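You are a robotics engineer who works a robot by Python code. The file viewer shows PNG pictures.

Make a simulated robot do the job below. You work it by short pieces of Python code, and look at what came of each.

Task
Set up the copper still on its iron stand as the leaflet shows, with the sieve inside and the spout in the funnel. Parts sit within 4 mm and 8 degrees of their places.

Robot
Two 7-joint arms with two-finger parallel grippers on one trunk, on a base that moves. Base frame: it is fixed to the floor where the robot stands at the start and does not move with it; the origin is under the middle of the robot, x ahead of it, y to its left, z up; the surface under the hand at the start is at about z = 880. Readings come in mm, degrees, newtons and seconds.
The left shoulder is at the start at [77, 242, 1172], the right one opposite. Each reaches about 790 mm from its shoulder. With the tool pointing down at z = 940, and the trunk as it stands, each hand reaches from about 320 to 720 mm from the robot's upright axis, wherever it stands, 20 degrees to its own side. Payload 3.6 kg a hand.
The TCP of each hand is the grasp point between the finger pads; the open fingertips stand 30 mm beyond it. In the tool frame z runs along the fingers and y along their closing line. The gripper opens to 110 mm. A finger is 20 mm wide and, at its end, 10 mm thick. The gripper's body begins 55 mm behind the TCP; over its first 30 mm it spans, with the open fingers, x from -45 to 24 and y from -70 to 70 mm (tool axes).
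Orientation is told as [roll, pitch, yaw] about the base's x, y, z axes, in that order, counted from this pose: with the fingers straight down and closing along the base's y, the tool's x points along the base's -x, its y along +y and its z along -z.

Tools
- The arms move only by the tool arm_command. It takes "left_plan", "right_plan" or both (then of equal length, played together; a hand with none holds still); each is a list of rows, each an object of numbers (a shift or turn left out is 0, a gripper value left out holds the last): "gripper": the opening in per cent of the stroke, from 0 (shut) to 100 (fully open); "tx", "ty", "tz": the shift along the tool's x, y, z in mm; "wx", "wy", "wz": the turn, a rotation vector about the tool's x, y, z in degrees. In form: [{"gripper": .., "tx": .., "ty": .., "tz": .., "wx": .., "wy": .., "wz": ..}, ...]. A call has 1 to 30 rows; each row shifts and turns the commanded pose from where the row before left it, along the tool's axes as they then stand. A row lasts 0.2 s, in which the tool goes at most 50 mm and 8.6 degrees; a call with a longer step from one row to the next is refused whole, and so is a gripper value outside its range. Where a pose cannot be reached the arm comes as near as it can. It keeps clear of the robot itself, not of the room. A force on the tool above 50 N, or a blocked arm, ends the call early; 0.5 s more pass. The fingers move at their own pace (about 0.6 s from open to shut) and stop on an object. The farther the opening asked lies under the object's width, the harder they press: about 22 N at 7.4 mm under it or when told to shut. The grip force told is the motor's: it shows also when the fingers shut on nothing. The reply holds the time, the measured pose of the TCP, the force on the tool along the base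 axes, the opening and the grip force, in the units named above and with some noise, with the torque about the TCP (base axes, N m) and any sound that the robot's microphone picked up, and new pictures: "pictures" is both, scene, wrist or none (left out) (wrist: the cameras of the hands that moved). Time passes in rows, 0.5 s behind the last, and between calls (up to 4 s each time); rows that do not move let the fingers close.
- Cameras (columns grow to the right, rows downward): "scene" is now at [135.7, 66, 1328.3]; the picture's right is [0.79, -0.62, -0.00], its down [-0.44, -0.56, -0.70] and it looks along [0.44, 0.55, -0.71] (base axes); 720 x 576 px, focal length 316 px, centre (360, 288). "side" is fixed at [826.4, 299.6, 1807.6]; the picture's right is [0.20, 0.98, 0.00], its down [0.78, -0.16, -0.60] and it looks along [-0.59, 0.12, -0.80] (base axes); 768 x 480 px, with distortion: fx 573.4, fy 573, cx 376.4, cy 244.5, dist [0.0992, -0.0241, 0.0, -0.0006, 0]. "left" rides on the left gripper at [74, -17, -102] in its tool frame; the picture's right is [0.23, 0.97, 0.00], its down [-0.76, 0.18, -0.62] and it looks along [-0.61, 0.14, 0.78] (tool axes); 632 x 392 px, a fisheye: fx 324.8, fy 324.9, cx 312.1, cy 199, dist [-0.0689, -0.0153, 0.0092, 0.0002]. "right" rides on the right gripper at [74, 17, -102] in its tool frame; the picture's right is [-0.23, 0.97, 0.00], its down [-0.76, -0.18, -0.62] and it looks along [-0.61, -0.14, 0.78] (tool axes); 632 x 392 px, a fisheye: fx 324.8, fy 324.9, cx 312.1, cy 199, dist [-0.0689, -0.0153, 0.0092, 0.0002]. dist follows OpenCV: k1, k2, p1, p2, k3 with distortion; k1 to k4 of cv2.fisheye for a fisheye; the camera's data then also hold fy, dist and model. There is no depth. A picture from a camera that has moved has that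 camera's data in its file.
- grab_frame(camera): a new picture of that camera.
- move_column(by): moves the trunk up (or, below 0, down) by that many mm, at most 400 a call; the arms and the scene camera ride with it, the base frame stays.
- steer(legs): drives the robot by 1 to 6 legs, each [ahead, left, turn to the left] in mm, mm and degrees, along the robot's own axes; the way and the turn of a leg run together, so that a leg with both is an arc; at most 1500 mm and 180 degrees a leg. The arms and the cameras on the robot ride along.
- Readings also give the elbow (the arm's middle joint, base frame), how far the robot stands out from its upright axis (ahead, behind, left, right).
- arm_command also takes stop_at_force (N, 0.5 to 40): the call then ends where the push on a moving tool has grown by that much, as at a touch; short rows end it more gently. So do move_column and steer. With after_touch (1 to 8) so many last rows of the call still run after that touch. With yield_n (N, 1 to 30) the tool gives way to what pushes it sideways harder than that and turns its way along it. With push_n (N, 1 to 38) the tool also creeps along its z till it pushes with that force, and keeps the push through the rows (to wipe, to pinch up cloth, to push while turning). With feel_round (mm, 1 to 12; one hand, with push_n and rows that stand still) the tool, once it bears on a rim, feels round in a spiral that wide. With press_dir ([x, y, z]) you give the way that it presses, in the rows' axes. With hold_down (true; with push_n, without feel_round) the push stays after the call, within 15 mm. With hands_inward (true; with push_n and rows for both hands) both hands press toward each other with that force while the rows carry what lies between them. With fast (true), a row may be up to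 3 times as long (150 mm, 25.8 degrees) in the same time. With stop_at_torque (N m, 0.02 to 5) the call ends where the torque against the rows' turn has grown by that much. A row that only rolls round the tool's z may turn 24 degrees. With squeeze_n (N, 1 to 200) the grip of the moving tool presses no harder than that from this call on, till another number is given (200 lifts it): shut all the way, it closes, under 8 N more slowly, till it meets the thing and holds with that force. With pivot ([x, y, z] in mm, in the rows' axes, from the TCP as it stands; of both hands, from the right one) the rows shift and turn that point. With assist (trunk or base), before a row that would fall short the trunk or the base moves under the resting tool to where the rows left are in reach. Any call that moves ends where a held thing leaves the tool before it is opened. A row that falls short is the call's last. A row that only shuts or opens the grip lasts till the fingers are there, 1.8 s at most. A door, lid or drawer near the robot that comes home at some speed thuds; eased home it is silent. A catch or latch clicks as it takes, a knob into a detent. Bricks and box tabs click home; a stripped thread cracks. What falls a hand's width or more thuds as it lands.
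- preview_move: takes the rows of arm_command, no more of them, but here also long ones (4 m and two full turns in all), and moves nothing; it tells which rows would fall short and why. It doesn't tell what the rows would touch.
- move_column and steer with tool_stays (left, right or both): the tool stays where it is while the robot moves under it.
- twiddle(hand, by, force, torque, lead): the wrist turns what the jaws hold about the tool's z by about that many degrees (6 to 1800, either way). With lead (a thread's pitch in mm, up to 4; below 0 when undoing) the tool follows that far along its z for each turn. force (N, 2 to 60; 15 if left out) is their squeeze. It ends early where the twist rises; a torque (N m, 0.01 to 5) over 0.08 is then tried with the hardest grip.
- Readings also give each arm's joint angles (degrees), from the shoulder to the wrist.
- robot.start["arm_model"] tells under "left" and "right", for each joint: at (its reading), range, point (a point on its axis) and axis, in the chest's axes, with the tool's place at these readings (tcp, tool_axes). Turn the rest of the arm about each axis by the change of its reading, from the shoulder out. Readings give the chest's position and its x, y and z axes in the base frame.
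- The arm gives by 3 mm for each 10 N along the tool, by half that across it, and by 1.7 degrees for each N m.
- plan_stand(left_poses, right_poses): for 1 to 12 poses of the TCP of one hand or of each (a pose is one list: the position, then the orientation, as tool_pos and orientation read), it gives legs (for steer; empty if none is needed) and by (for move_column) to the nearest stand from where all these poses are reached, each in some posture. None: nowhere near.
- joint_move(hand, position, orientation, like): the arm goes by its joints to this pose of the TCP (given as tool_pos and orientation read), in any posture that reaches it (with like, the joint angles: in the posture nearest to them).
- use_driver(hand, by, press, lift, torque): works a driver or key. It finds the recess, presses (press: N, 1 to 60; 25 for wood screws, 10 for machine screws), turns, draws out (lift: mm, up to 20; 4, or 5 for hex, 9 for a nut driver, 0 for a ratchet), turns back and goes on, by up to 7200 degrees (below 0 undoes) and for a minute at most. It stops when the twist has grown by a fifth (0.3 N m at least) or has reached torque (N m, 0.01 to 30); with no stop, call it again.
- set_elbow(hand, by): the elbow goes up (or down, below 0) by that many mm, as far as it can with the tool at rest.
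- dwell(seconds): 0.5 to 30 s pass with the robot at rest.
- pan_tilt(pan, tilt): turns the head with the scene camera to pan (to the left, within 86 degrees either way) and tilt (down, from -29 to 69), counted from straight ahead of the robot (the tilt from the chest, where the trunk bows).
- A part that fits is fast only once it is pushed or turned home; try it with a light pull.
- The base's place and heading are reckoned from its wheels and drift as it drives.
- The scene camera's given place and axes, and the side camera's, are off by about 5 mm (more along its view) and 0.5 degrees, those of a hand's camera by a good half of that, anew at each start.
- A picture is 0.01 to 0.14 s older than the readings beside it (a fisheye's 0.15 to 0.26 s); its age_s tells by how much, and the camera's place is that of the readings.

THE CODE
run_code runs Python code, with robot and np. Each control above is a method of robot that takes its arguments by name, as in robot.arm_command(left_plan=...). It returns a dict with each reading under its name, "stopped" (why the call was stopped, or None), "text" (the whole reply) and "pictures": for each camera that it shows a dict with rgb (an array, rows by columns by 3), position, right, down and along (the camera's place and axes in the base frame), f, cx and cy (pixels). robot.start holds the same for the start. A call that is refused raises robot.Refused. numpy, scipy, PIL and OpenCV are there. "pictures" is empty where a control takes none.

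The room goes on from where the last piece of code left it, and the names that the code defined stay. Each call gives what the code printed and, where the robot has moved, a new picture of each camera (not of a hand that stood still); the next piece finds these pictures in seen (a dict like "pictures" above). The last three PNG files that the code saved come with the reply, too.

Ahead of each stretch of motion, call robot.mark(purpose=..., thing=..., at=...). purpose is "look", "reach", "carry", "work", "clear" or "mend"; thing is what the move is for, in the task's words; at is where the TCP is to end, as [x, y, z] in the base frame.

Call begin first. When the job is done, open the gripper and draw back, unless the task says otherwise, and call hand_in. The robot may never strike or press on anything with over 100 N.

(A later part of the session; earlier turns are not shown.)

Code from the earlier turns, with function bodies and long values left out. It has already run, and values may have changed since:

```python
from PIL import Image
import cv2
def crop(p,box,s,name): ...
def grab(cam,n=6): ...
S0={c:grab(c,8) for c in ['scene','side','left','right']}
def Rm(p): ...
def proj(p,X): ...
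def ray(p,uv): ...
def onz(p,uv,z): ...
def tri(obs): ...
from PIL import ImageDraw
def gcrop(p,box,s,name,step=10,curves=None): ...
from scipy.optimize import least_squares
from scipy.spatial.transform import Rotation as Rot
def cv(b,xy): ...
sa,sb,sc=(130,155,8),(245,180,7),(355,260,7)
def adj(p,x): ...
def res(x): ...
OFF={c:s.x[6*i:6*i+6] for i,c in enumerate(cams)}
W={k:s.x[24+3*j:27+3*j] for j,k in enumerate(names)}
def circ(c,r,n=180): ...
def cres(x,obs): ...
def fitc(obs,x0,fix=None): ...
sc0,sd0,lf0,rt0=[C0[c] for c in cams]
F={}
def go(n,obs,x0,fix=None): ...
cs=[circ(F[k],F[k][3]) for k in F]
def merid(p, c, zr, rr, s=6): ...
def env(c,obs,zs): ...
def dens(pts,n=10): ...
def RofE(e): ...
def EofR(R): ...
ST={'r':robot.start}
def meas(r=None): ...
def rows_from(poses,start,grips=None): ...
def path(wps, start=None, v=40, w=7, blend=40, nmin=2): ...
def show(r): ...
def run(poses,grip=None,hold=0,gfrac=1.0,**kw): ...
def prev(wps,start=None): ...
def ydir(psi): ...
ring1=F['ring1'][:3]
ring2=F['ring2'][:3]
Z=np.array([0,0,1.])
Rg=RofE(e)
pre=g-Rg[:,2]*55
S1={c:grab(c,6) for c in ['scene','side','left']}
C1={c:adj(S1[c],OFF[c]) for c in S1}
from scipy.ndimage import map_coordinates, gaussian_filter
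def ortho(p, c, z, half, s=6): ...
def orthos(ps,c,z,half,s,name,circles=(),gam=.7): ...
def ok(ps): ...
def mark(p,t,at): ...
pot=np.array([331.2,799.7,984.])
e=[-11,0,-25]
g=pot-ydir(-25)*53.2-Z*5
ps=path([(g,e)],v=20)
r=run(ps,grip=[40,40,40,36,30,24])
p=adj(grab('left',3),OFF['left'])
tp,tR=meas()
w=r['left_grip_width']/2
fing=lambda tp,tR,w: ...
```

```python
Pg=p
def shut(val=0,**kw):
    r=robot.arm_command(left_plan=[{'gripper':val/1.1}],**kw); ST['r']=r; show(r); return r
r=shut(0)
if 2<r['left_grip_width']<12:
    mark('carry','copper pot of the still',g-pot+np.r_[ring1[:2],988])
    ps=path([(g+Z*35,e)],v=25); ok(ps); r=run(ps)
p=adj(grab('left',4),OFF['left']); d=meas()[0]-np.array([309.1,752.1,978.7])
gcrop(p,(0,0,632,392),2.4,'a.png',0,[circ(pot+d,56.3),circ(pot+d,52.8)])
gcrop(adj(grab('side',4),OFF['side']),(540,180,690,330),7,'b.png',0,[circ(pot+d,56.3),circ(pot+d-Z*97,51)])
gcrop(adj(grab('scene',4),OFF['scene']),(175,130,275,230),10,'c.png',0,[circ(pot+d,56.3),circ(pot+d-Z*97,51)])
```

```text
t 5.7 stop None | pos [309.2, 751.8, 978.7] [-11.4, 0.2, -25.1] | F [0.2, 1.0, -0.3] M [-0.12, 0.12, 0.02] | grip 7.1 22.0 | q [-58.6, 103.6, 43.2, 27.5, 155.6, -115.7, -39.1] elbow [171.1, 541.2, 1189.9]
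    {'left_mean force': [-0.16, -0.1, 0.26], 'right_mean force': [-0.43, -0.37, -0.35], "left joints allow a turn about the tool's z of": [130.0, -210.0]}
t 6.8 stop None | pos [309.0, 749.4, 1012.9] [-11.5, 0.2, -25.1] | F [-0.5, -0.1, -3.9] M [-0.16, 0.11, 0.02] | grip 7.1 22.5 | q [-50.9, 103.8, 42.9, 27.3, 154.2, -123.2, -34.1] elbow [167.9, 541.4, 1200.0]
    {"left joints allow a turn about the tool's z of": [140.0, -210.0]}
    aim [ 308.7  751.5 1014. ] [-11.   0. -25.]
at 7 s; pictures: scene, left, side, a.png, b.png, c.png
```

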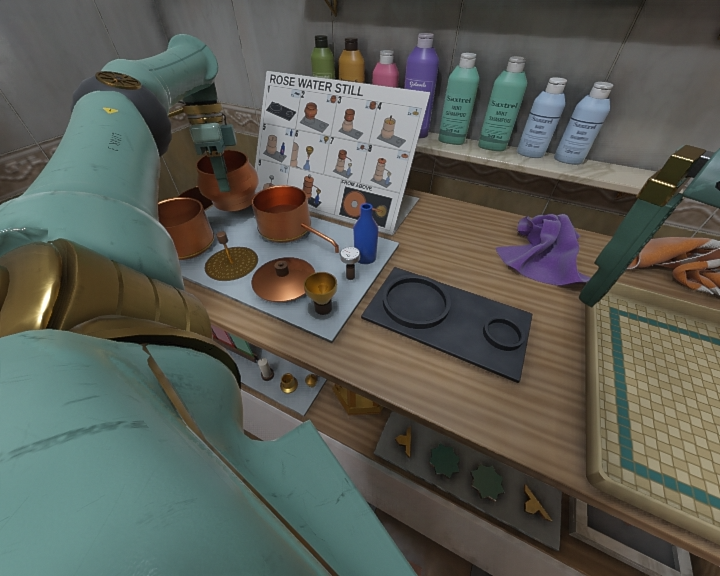

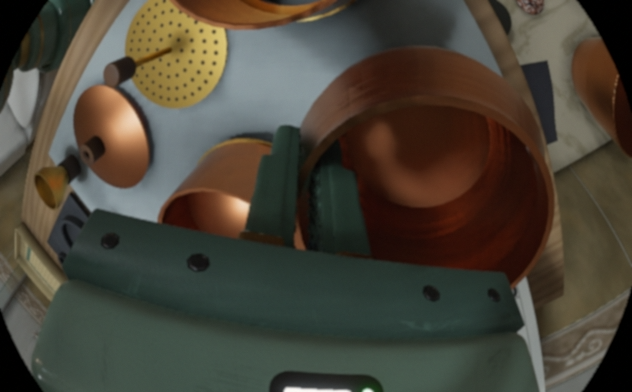

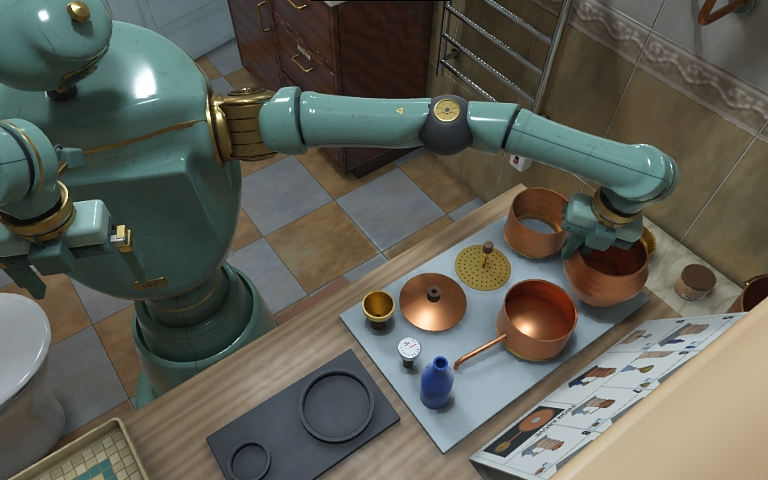

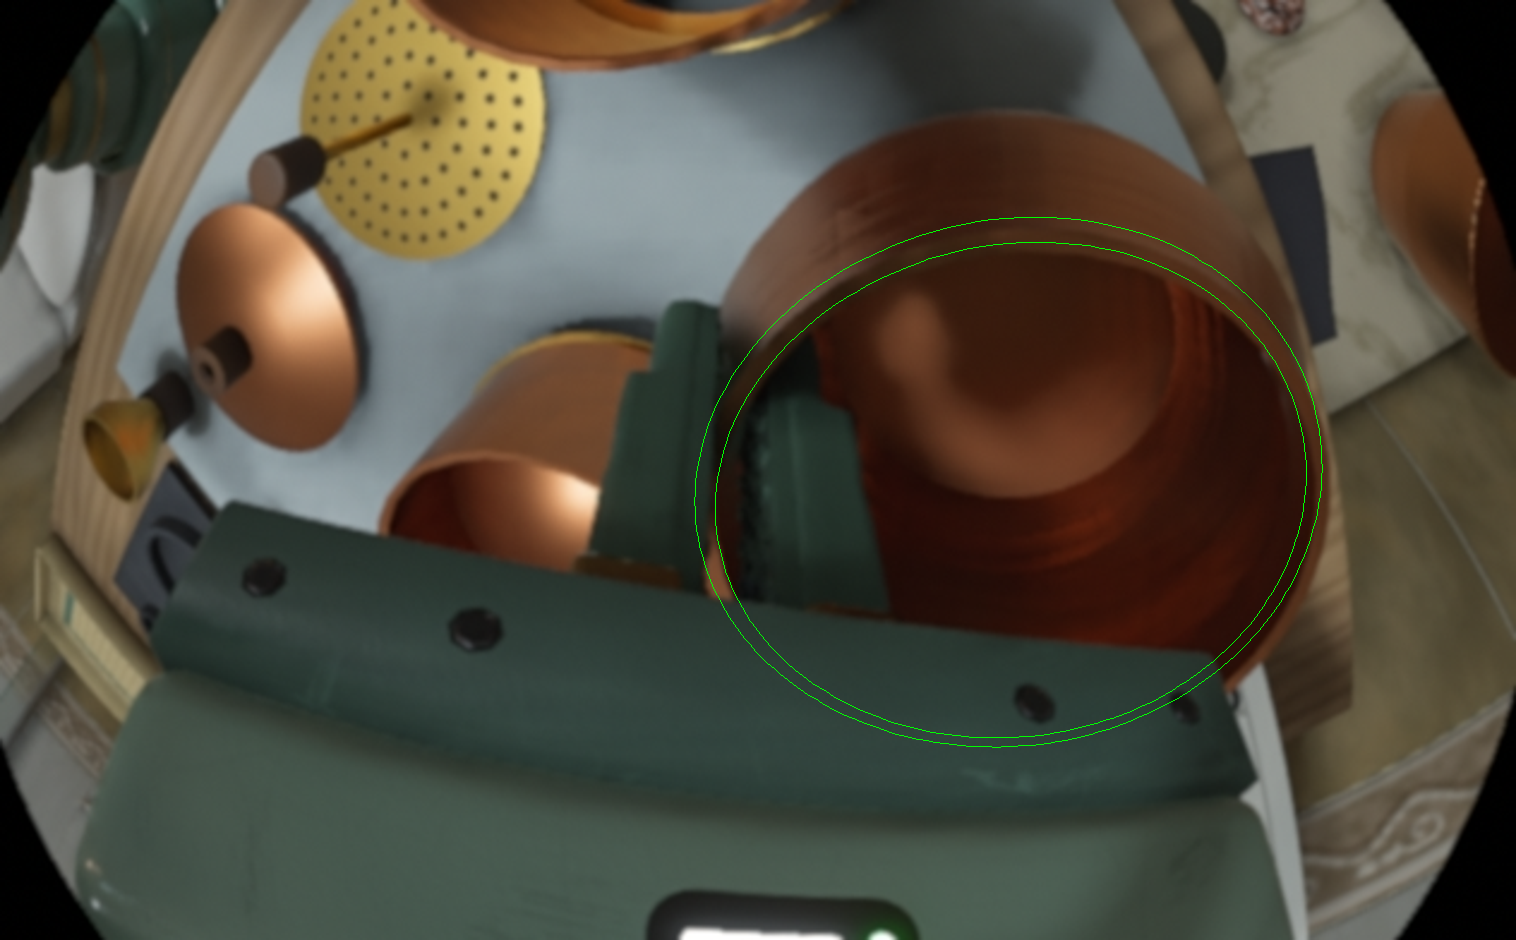

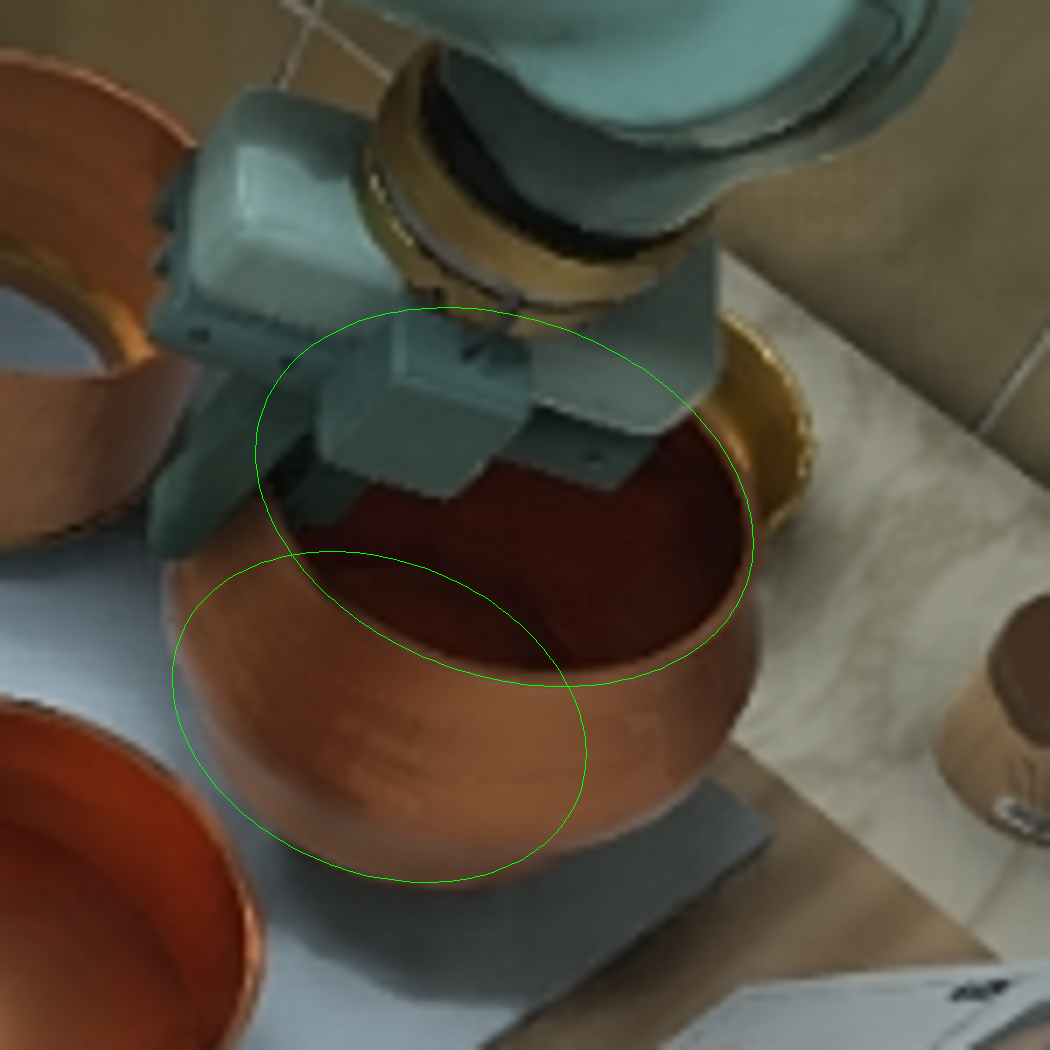

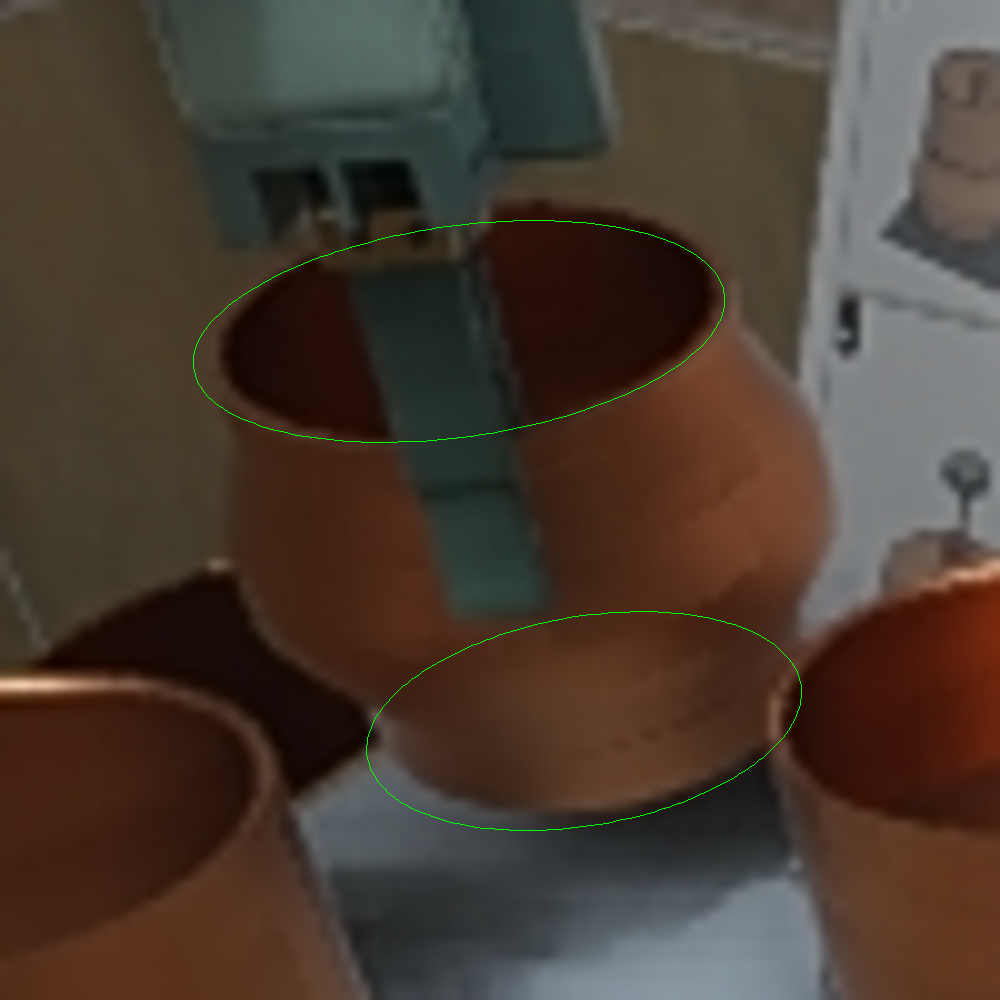

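```python
Ph=p
def circ3(c,n,r,t):
    n=np.array(n,float); n/=np.linalg.norm(n); a=np.cross([0,1,0],n); a/=np.linalg.norm(a); b=np.cross(n,a)
    return np.array(c[:3])+r*(np.outer(np.cos(t),a)+np.outer(np.sin(t),b))
def edges(p,c,r,n=(0,0,1),rng=4,sign=0,keep=None,step=4,angs=None,minmag=1.0,sm=.8):
    # subpixel edge points near a projected circle; sign +1: brighter outside, -1: darker outside, 0: any colour step
    t=np.radians(np.arange(0,360,step) if angs is None else np.concatenate([np.arange(a,b,step) for a,b in angs]))
    q=proj(p,circ3(c,n,r,t)); tq=proj(p,circ3(c,n,r,t+.01))-q; tq/=np.linalg.norm(tq,axis=1)[:,None]
    nq=np.c_[tq[:,1],-tq[:,0]]; o=proj(p,circ3(c,n,r+.5,t))-q; nq*=np.sign((nq*o).sum(1))[:,None]
    im=gaussian_filter(p['rgb'].astype(float),(sm,sm,0)); s=np.arange(-rng,rng+.01,.1); out=[]; H,Wd=im.shape[:2]
    for a,b,tt in zip(q,nq,tq):
        if not(3<a[0]<Wd-3 and 3<a[1]<H-3) or (keep and not keep(*a)): continue
        v=0
        for k in (-1,0,1):
            xy=a+np.outer(s,b)+k*tt
            v=v+np.stack([map_coordinates(im[...,ch],[xy[:,1]+.5*b[1],xy[:,0]+.5*b[0]],order=1)-map_coordinates(im[...,ch],[xy[:,1]-.5*b[1],xy[:,0]-.5*b[0]],order=1) for ch in range(3)],1)/3
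        m=np.linalg.norm(v,axis=1) if sign==0 else sign*v.sum(1)/1.7
        i=m.argmax()
        if 1<i<len(s)-2 and m[i]>minmag: out.append(a+s[i]*b)
    return np.array(out)
def dots(p,box,s,name,pts,curves=None):
    gcrop(p,box,s,name,0,curves); im=Image.open(name); d=ImageDraw.Draw(im)
    for u,v in np.concatenate([a for a in pts if len(a)]):
        x,y=(u+.5-box[0])*s,(v+.5-box[1])*s; d.ellipse([x-1.5,y-1.5,x+1.5,y+1.5],fill=(0,255,255))
    im.save(name)
def cres3(c,n,r,p,uv):
    n=np.array(n,float); n/=np.linalg.norm(n); d=ray(p,uv); X=p['position']+d*(((c-p['position'])@n)/(d@n))[:,None]
    u=X-c; u/=np.linalg.norm(u,axis=1)[:,None]; t=np.cross(n,u); Q=c+u*r; q=proj(p,Q); tq=proj(p,Q+t*.1)-q; tq/=np.linalg.norm(tq,axis=1)[:,None]
    e=uv-q; return e[:,0]*tq[:,1]-e[:,1]*tq[:,0]
def fitbody(obs,c0,n0=(0,0,1),prior=None):
    def f(x):
        n=np.array([x[3],x[4],1.]); n/=np.linalg.norm(n)
        return np.concatenate([cres3(x[:3]+h*n,n,r,p,uv) for p,uv,r,h in obs]+([prior(x)] if prior else []))
    s=least_squares(f,np.r_[c0,n0[0],n0[1]],loss='soft_l1',f_scale=.4,x_scale=[1,1,1,.01,.01]); n=np.r_[s.x[3:],1]; n/=np.linalg.norm(n)
    print('centre',s.x[:3].round(1),'lean deg',np.degrees(n[:2]).round(2),'median err',np.median(abs(s.fun)).round(2)); return s.x[:3],n
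TT=np.linspace(0,2*np.pi,181)
e1=edges(C1['left'],pot,52.8,sign=1,angs=[(0,290)]); e2=edges(Pg,pot,52.8,sign=1,angs=[(20,260)])
go('pot_in',[(C1['left'],e1),(Pg,e2)],[*pot,52.8])
f1=edges(C1['left'],[*pot[:2],891],47.5,angs=[(-30,80)],rng=5,sign=0); f2=edges(Pg,[*pot[:2],891],47.5,angs=[(-50,70)],rng=5)
go('pot_floor',[(C1['left'],f1),(Pg,f2)],[*F['pot_in'][:2],891,47.5],fix=[0,1])
go('pot_floor2',[(C1['left'],f1),(Pg,f2)],[*F['pot_in'][:2],891,47.5])
dots(Pg,(280,20,570,310),3.5,'a.png',[e2,f2])
h=F['pot_floor'][2]-F['pot_in'][2]
c,n=pot+d+[2,1,2],np.array([-.04,-.02,1])
for it in range(2):
    e3=edges(Ph,c,F['pot_in'][3],n,sign=1,angs=[(25,205)],rng=5); f3=edges(Ph,c+h*n,F['pot_floor'][3],n,angs=[(-70,70)],rng=6)
    c,n=fitbody([(Ph,e3,F['pot_in'][3],0),(Ph,f3,F['pot_floor'][3],h)],c,n)
dots(Ph,(280,20,570,310),3.5,'b.png',[e3,f3],[circ3(c,n,F['pot_in'][3],TT),circ3(c+h*n,n,F['pot_floor'][3],TT)])
```

```text
pot_in [329.9 800.1 986.4  52.4] 0.9
pot_floor [329.9 800.1 897.8  46.7] 1.41
pot_floor2 [334.2 800.8 894.9  44.5] 1.06
centre [ 331.1  796.7 1023. ] lean deg [-2.23 -2.66] median err 0.2
centre [ 330.7  796.2 1023.7] lean deg [-2.14 -2.93] median err 0.21
at 7 s; pictures: a.png, b.png
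```

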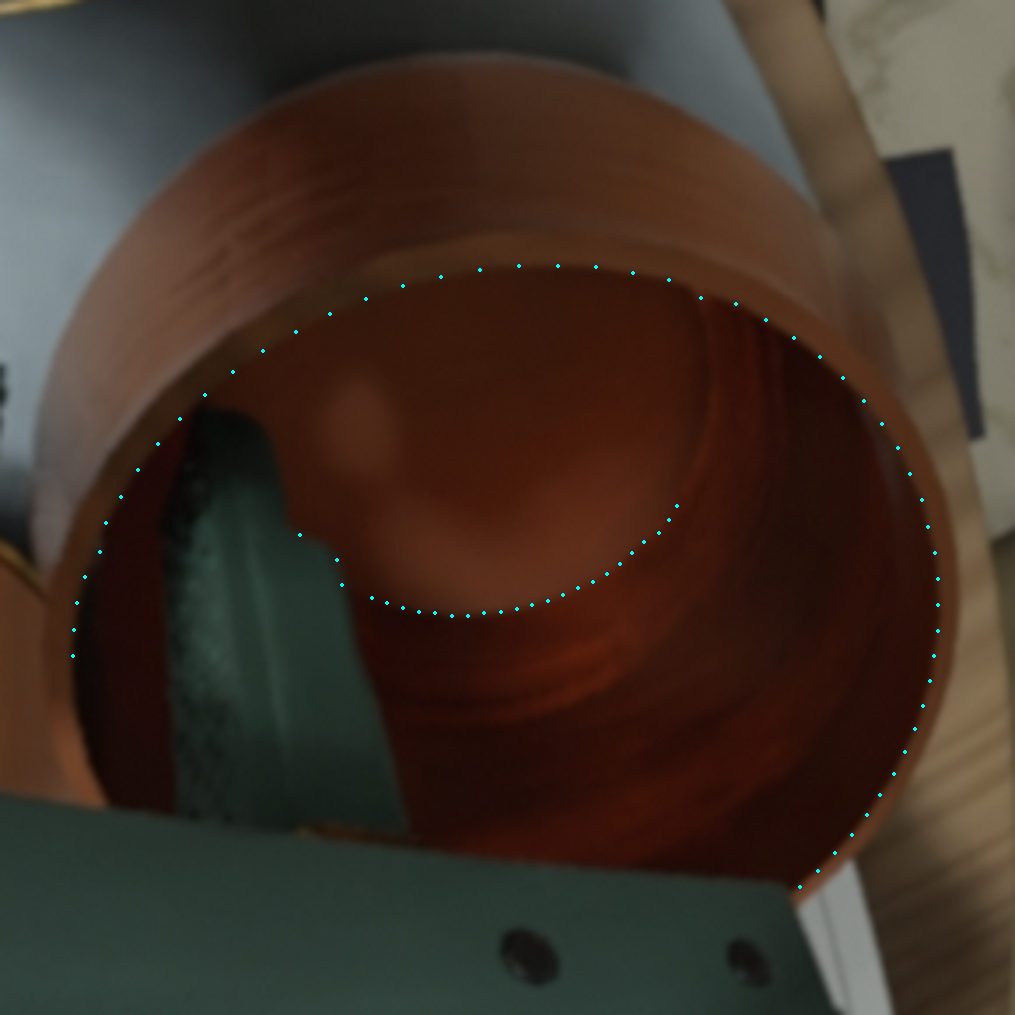

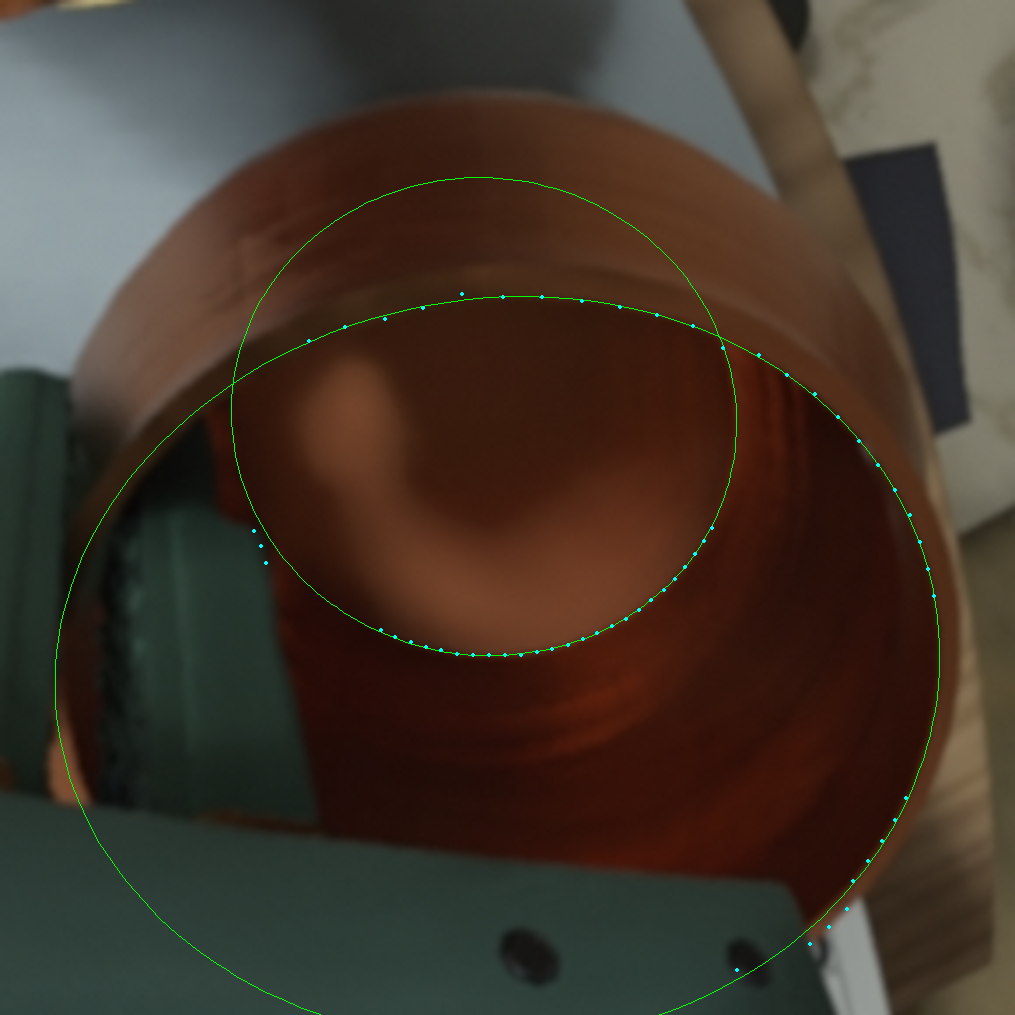

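```python
def grab(cam,n=6):
    ps=[robot.grab_frame(camera=cam)['pictures'][cam] for i in range(n)]
    p=dict(ps[-1]); p['rgb']=np.clip(np.mean([q['rgb'] for q in ps],0)+.5,0,255).astype(np.uint8)
    p['position']=np.mean([q['position'] for q in ps],0)
    U,_,Vt=np.linalg.svd(np.mean([Rm(q) for q in ps],0)); p['right'],p['down'],p['along']=U@Vt
    return p
RAW={'0':S0,'1':S1}
def look(tag,cs=('scene','side','left'),n=6):
    RAW[tag]={c:grab(c,n) for c in cs}; return [adj(RAW[tag][c],OFF[c]) for c in cs]
def level(n):
    ax=np.cross(n,Z); return Rot.from_rotvec(ax/max(np.linalg.norm(ax),1e-9)*np.arccos(np.clip(n[2],-1,1))).as_matrix()
def goal(pt,Rd,target):
    # commanded pose that brings the held point pt to target while turning by Rd
    cp,cR=ST['cmd']; return np.array(target)+Rd@(cp-pt),Rd@cR
foot=c-n*99
tp,tR=goal(foot,level(n),[*ring1[:2],920]); print(tp,EofR(tR))
cp=ST['cmd'][0]
ps=path([(cp+[-3,-10,75],tR),([330,620,1135],tR),([tp[0]-8,tp[1]+15,1130],tR),(tp+Z*30,tR),(tp,tR)],v=42,blend=70); print(len(ps))
for q,Q in ps: print((q+Q@ST['cmd'][1].T@(foot-cp)).round(),end=' ')
ok(ps); r=run(ps)
sc,sd,lf=look('pothover')
cs=[circ([*ring1[:2],920],51),circ([*ring1[:2],1018],56.3),circ(ring1,54.2)]
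gcrop(sc,(365,200,480,335),8,'a.png',0,cs); gcrop(sd,(275,310,400,450),8,'b.png',0,cs); gcrop(lf,(0,0,632,392),2.4,'c.png',0,cs+[circ(ring2,27.2),[W['A'],W['D'],W['C']]])
```

```text
[ 439.29297802  258.36004184 1012.38753964] [-14.56060709   0.70019642 -25.02176389]
19
[333. 799. 937.] [331. 794. 962.] [332. 772. 994.] [ 338.  738. 1014.] [ 345.  702. 1028.] [ 354.  664. 1036.] [ 364.  626. 1041.] [ 375.  588. 1042.] [ 386.  550. 1041.] [ 397.  512. 1040.] [ 408.  475. 1040.] [ 419.  437. 1039.] [ 430.  399. 1039.] [ 441.  361. 1036.] [ 452.  326. 1022.] [458. 310. 987.] [461. 305. 954.] [462. 303. 931.] [462. 303. 920.] Traceback (most recent call last):
  File "code15", line 21, in <module>
    ok(ps); r=run(ps)
    ~~^^^^
  File "code12", line 4, in ok
    if 'every row' not in t: raise Exception(t)
                             ^^^^^^^^^^^^^^^^^^
Exception: left hand would fall short: row 5, 6, 7 (row 5: joint 5 at its end (1 is at the shoulder); short by 40.0 mm and 0.0 degrees; another posture of the arm reaches the last pose; with assist the robot looks for a place from which the rows are in reach)
at 7 s; pictures: scene, side
```

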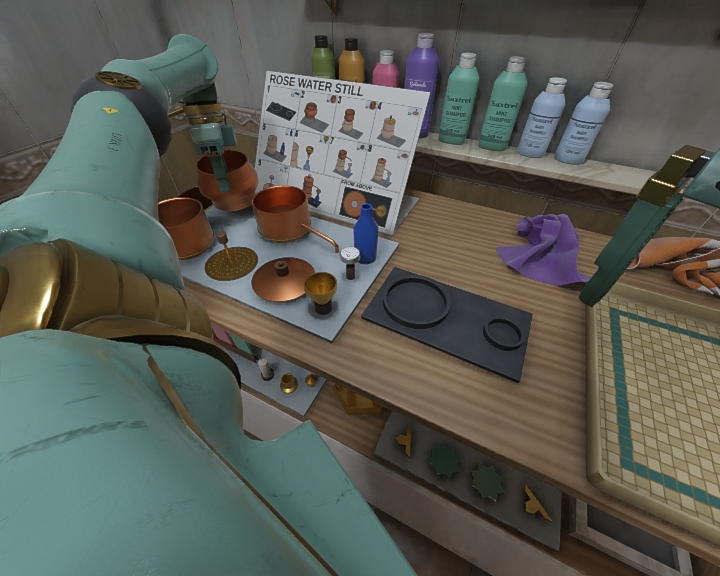

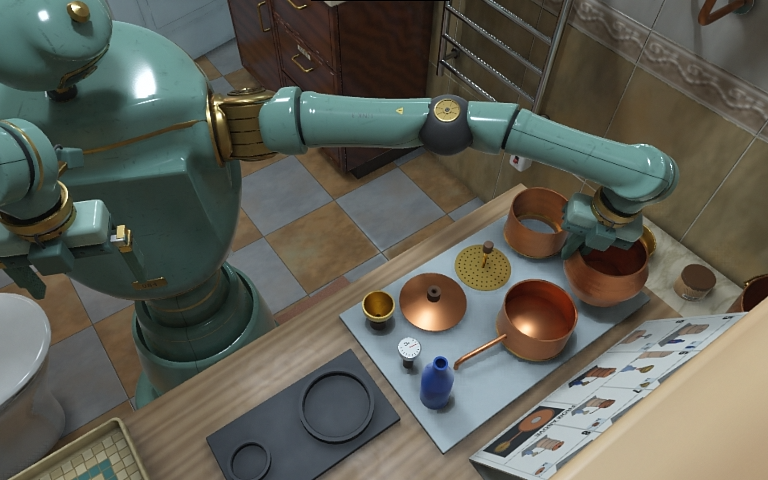

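```python
def reach_ok(ps):
    t=robot.preview_move(left_plan=rows_from(ps,ST['cmd']))['text']; return ('every row' in t),t
good=None
for roll,zh in [(-11,1120),(-9,1120),(-7,1120),(-9,1105)]:
    e=[roll,0,-25]
    ps=path([(cp+[-3,-10,70],e),([320,600,zh-10],e),([375,400,zh],[-12,0.3,-25]),([tp[0]-8,tp[1]+15,zh-10],tR),(tp+Z*30,tR),(tp,tR)],v=42,blend=70)
    a,t=reach_ok(ps); print(roll,zh,len(ps),t)
    if a: good=ps; break
if good:
    for q,Q in ps: print((q+Q@ST['cmd'][1].T@(foot-cp)).round(),end=' ')
    r=run(ps)
    sc,sd,lf=look('pothover')
    cs=[circ([*ring1[:2],920],51),circ([*ring1[:2],1018],56.3),circ(ring1,54.2)]
    gcrop(sc,(365,200,480,335),8,'a.png',0,cs); gcrop(sd,(275,310,400,450),8,'b.png',0,cs); gcrop(lf,(0,0,632,392),2.4,'c.png',0,cs+[circ(ring2,27.2),[W['A'],W['D'],W['C']]])
```

```text
-11 1120 18 every row is in reach
[334. 799. 938.] [333. 795. 965.] [334. 768. 993.] [ 338.  730. 1006.] [ 342.  690. 1013.] [ 348.  650. 1018.] [ 357.  611. 1022.] [ 367.  571. 1024.] [ 377.  532. 1026.] [ 388.  493. 1028.] [ 400.  454. 1028.] [ 414.  415. 1026.] [ 429.  377. 1023.] [ 445.  340. 1014.] [457. 312. 988.] [461. 305. 955.] [462. 303. 932.] [462. 303. 920.] t 12.5 stop None | pos [438.4, 258.4, 1009.4] [-14.8, 0.7, -25.2] | F [-0.7, 0.2, -4.0] M [-0.23, 0.1, 0.03] | grip 7.1 22.0 | q [-36.5, 131.4, 35.4, 111.1, 147.7, -72.4, 31.6] elbow [250.9, 465.8, 1307.1]
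    {"left joints allow a turn about the tool's z of": [220.0, -160.0]}
    aim [ 439.3  258.4 1012.4] [-14.6   0.7 -25. ]
at 12 s; pictures: scene, left, side, a.png, b.png, c.png
```

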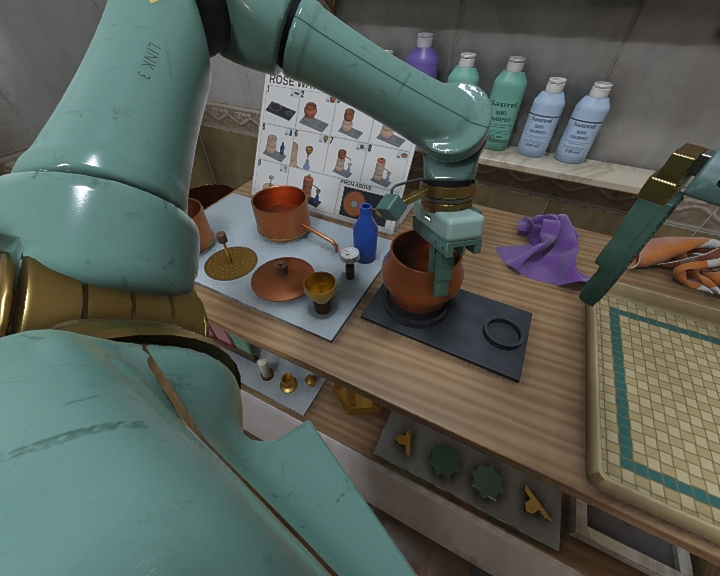

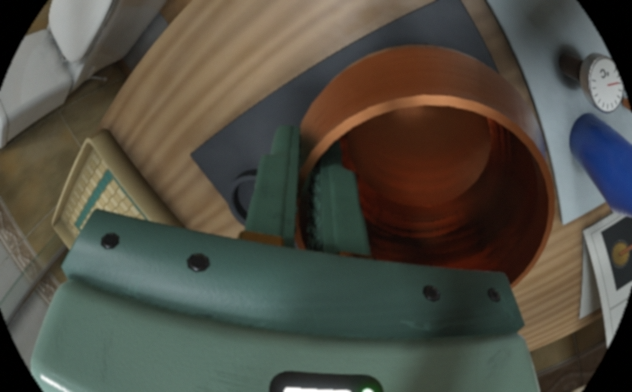

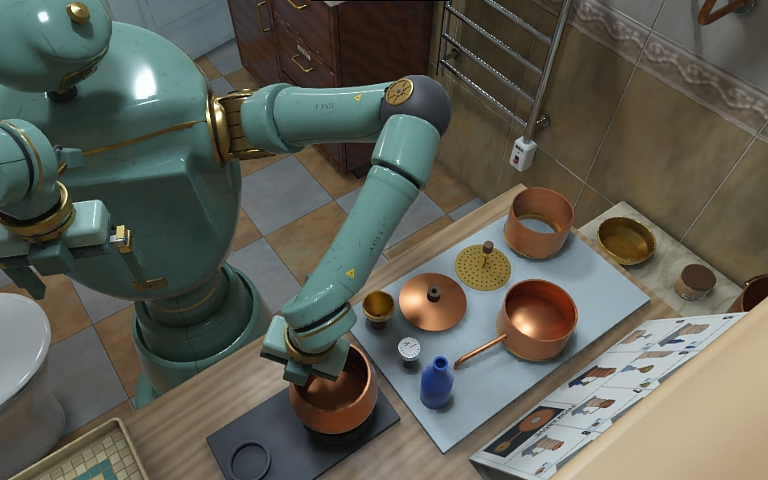

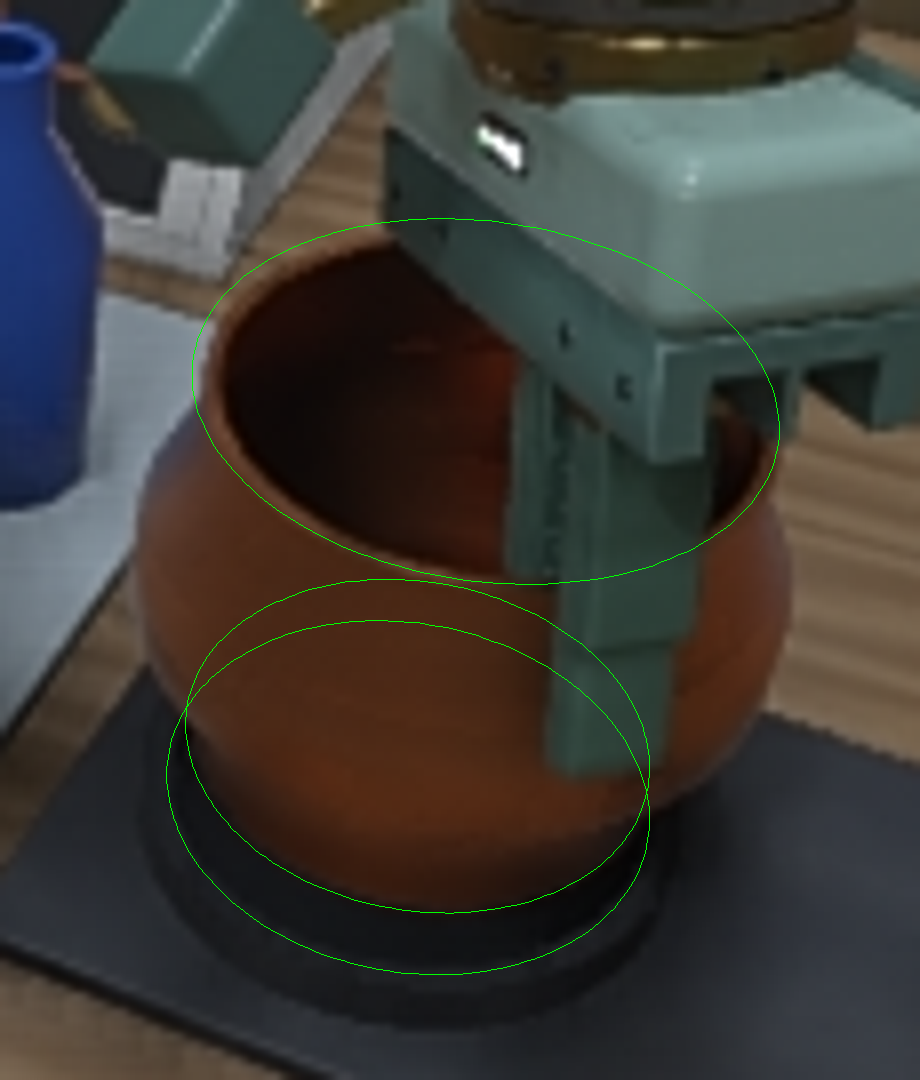

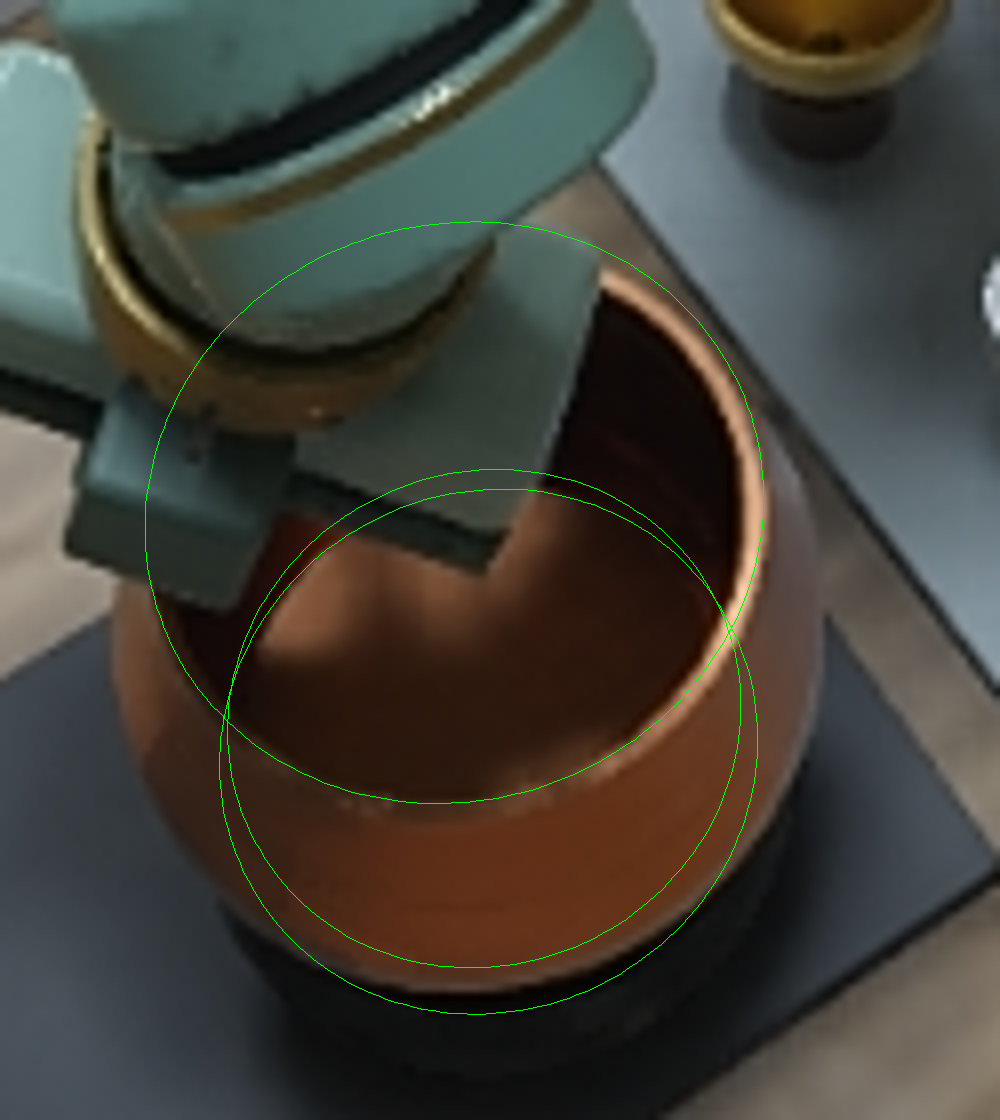

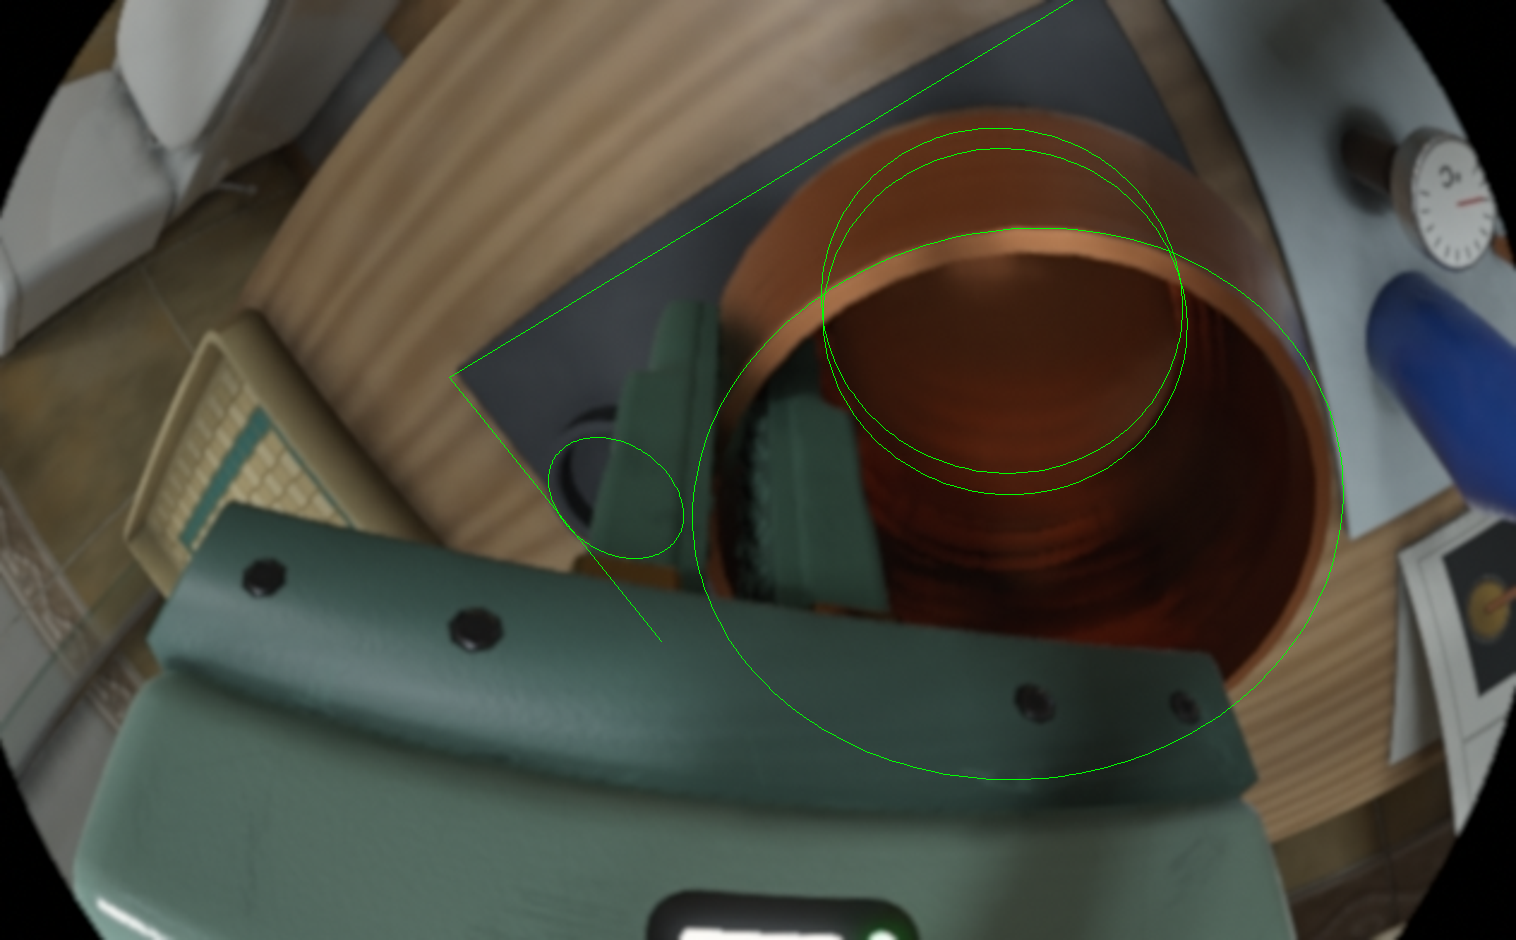

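```python
c=np.array([462.5,304,1015.])
ea=edges(sc,c,52.8,sign=1,angs=[(60,225)],rng=3); eb=edges(sd,c,52.8,sign=1,angs=[(-70,140)],rng=3)
go('tmp',[(sc,ea),(sd,eb)],[*c,52.8])
# the same measure on the start pictures, for the pot's own shape
ea0=edges(sc0,pot,52.8,sign=1,rng=2); eb0=edges(sd0,pot,52.8,sign=1,rng=2); go('tmp0',[(sc0,ea0),(sd0,eb0)],[*pot,52.8])
fo=edges(sc0,[*pot[:2],887],50,angs=[(200,290)],rng=2); go('tmpf0',[(sc0,fo)],[*F['tmp0'][:2],887,50],fix=[0,1,2])
dz=F['tmp'][2]-F['tmp0'][2]
fo=edges(sc,[*c[:2],887+dz],50,angs=[(160,235)],rng=3); go('tmpf',[(sc,fo)],[*c[:2],887+dz,F['tmpf0'][3]],fix=[2,3])
bb=edges(sd,[*c[:2],939+dz],68,angs=[(-80,100)],rng=3); ba=edges(sc,[*c[:2],939+dz],68,angs=[(100,145),(290,330)],rng=3)
go('tmpb',[(sc,ba),(sd,bb)],[*c[:2],939+dz,68],fix=[2])
dots(sc,(365,200,480,335),8,'a.png',[ea,fo,ba]); dots(sd,(275,310,400,450),8,'b.png',[eb,bb])
el=edges(lf,c,52.8,sign=1,angs=[(25,210)],rng=5); go('tmpl',[(lf,el)],[*c,52.8],fix=[3])
print(r['chest position'],sc['position']-sc0['position'],r['robot x, y, heading'])
```

```text
tmp [ 463.7  302.9 1015.7   52.9] 0.54
tmp0 [332.3 798.8 983.5  52.5] 0.46
tmpf0 [332.3 798.8 887.   50.3] 0.66
tmpf [463.2 302.8 919.3  50.3] 0.21
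tmpb [466.  304.4 971.3  67.7] 0.89
tmpl [ 461.3  301.9 1018.4   52.8] 1.67
[57.5, 0.4, 1174.4] [ 1.09842314  0.39922599 -1.00097464] [-1.2, 0.3, -0.2]
at 12 s; pictures: a.png, b.png
```

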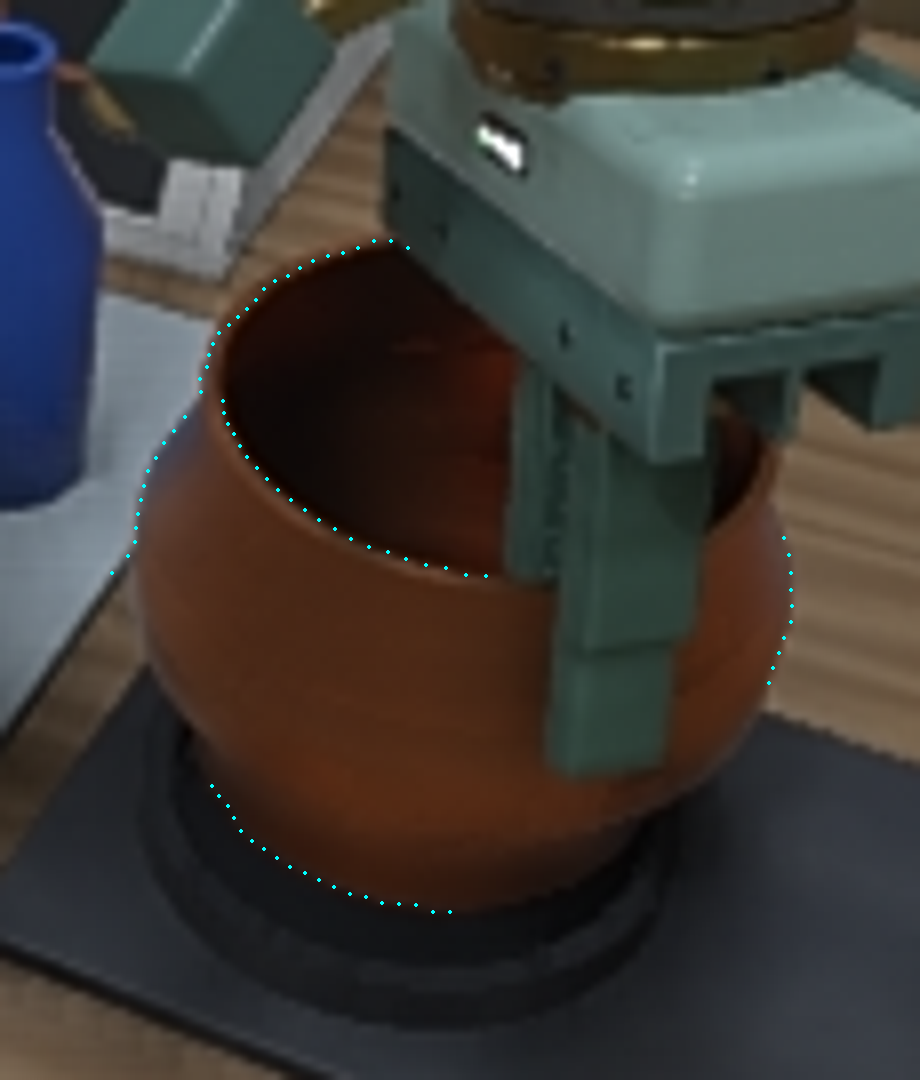

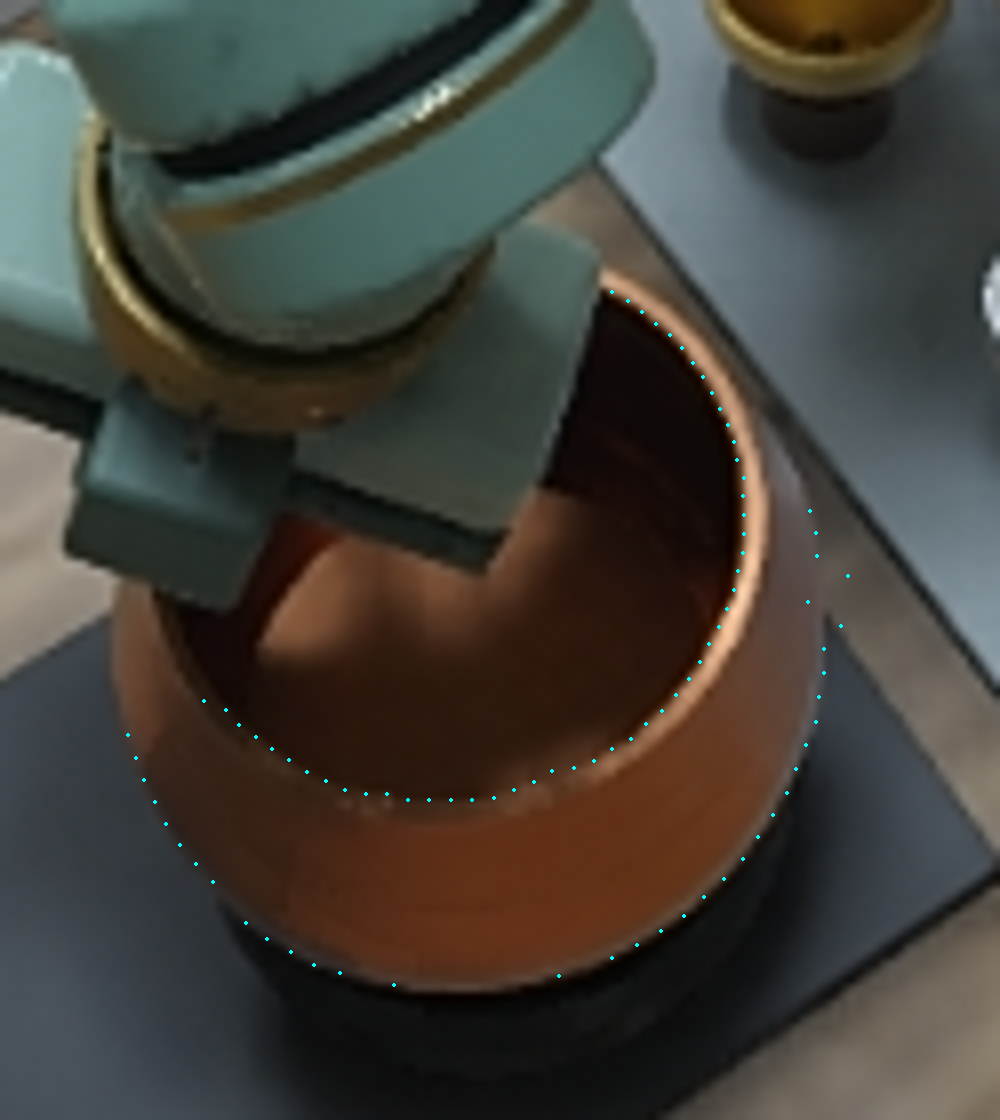

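```python
ra=edges(sc0,ring1,54.2,sign=1,angs=[(-30,110)],rng=2); rb=edges(sd0,ring1,54.2,sign=1,angs=[(110,280)],rng=2); rr=edges(rt0,ring1,54.2,sign=1,angs=[(-10,120)],rng=2)
go('ring1b',[(sc0,ra),(sd0,rb),(rt0,rr)],[*ring1,54.2])
ra=edges(sc0,ring2,27.2,sign=1,angs=[(-50,80)],rng=2); rb=edges(sd0,ring2,27.2,sign=1,angs=[(135,290)],rng=2)
go('ring2b',[(sc0,ra),(sd0,rb)],[*ring2[:2],F['ring1b'][2],27.2],fix=[2])
tg=(F['ring1b'][:2]+ring1[:2])/2
dxy=np.r_[tg-[463.6,303.0],0]; print(dxy)
assert np.linalg.norm(dxy)<4
cp=ST['cmd'][0]
def line(a,b,R,step): 
    n=max(1,int(np.ceil(np.linalg.norm(b-a)/step))); return [(a+(b-a)*(i+1)/n,R) for i in range(n)]
R=ST['cmd'][1]
ps=line(cp,cp+dxy-Z*9,R,4.8)+line(cp+dxy-Z*9,cp+dxy-Z*24,R,4)+line(cp+dxy-Z*24,cp+dxy-Z*34,R,1.7)
r=run(ps,stop_at_force=4)
print(r['text'][:400])
```

```text
ring1b [462.  303.3 902.2  54.4] 0.2
ring2b [523.5 161.  902.2  26.5] 0.23
[-1.81779352  0.38466612  0.        ]
t 15.2 stop stopped in row 11 (left hand): the force on the tool changed by as much as was asked; the commanded pose now lies on the row's line, as far along as the tool got | pos [437.7, 256.9, 982.5] [-14.7, 0.7, -25.3] | F [0.0, 0.5, -4.4] M [-0.2, 0.12, -0.03] | grip 7.1 22.4 | q [-40.1, 131.6, 34.7, 111.6, 143.5, -67.8, 30.6] elbow [257.9, 464.4, 1295.7]
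    {"left joints allow a turn about the tool's z of": [220.0, -160.0], 'stopped in row 11 (left hand)': "the force on the tool changed by as much as was asked; the commanded pose now lies on the row's line, as far along as the tool got"}
    aim [437.5 258.7 978.4] [-14.6   0.7 -25. ]
time_s: 15.2
left_tool_pos: [437.7, 256.9, 982.5]
left_orientation: [-14.7, 0.7, -25.3]
left_wrist_force: [0.0, 0.5, -4.4]
left_moment: [-0.2, 0.12, -0.03]
left_grip_width: 7.1
left_finger_force: 22.4
left_joint angles: [-40.1, 131.6, 34.7, 111.6, 143.5, -67.8, 30.6]
left_elbow: [257.9, 464.4, 1295.7]
right_tool_pos: [348.2, 22.7, 1198.5]
right_orientation: [0.0, 0.0, -0.1]
right_wrist_force: [0.9
at 15 s; pictures: scene, left, side
```

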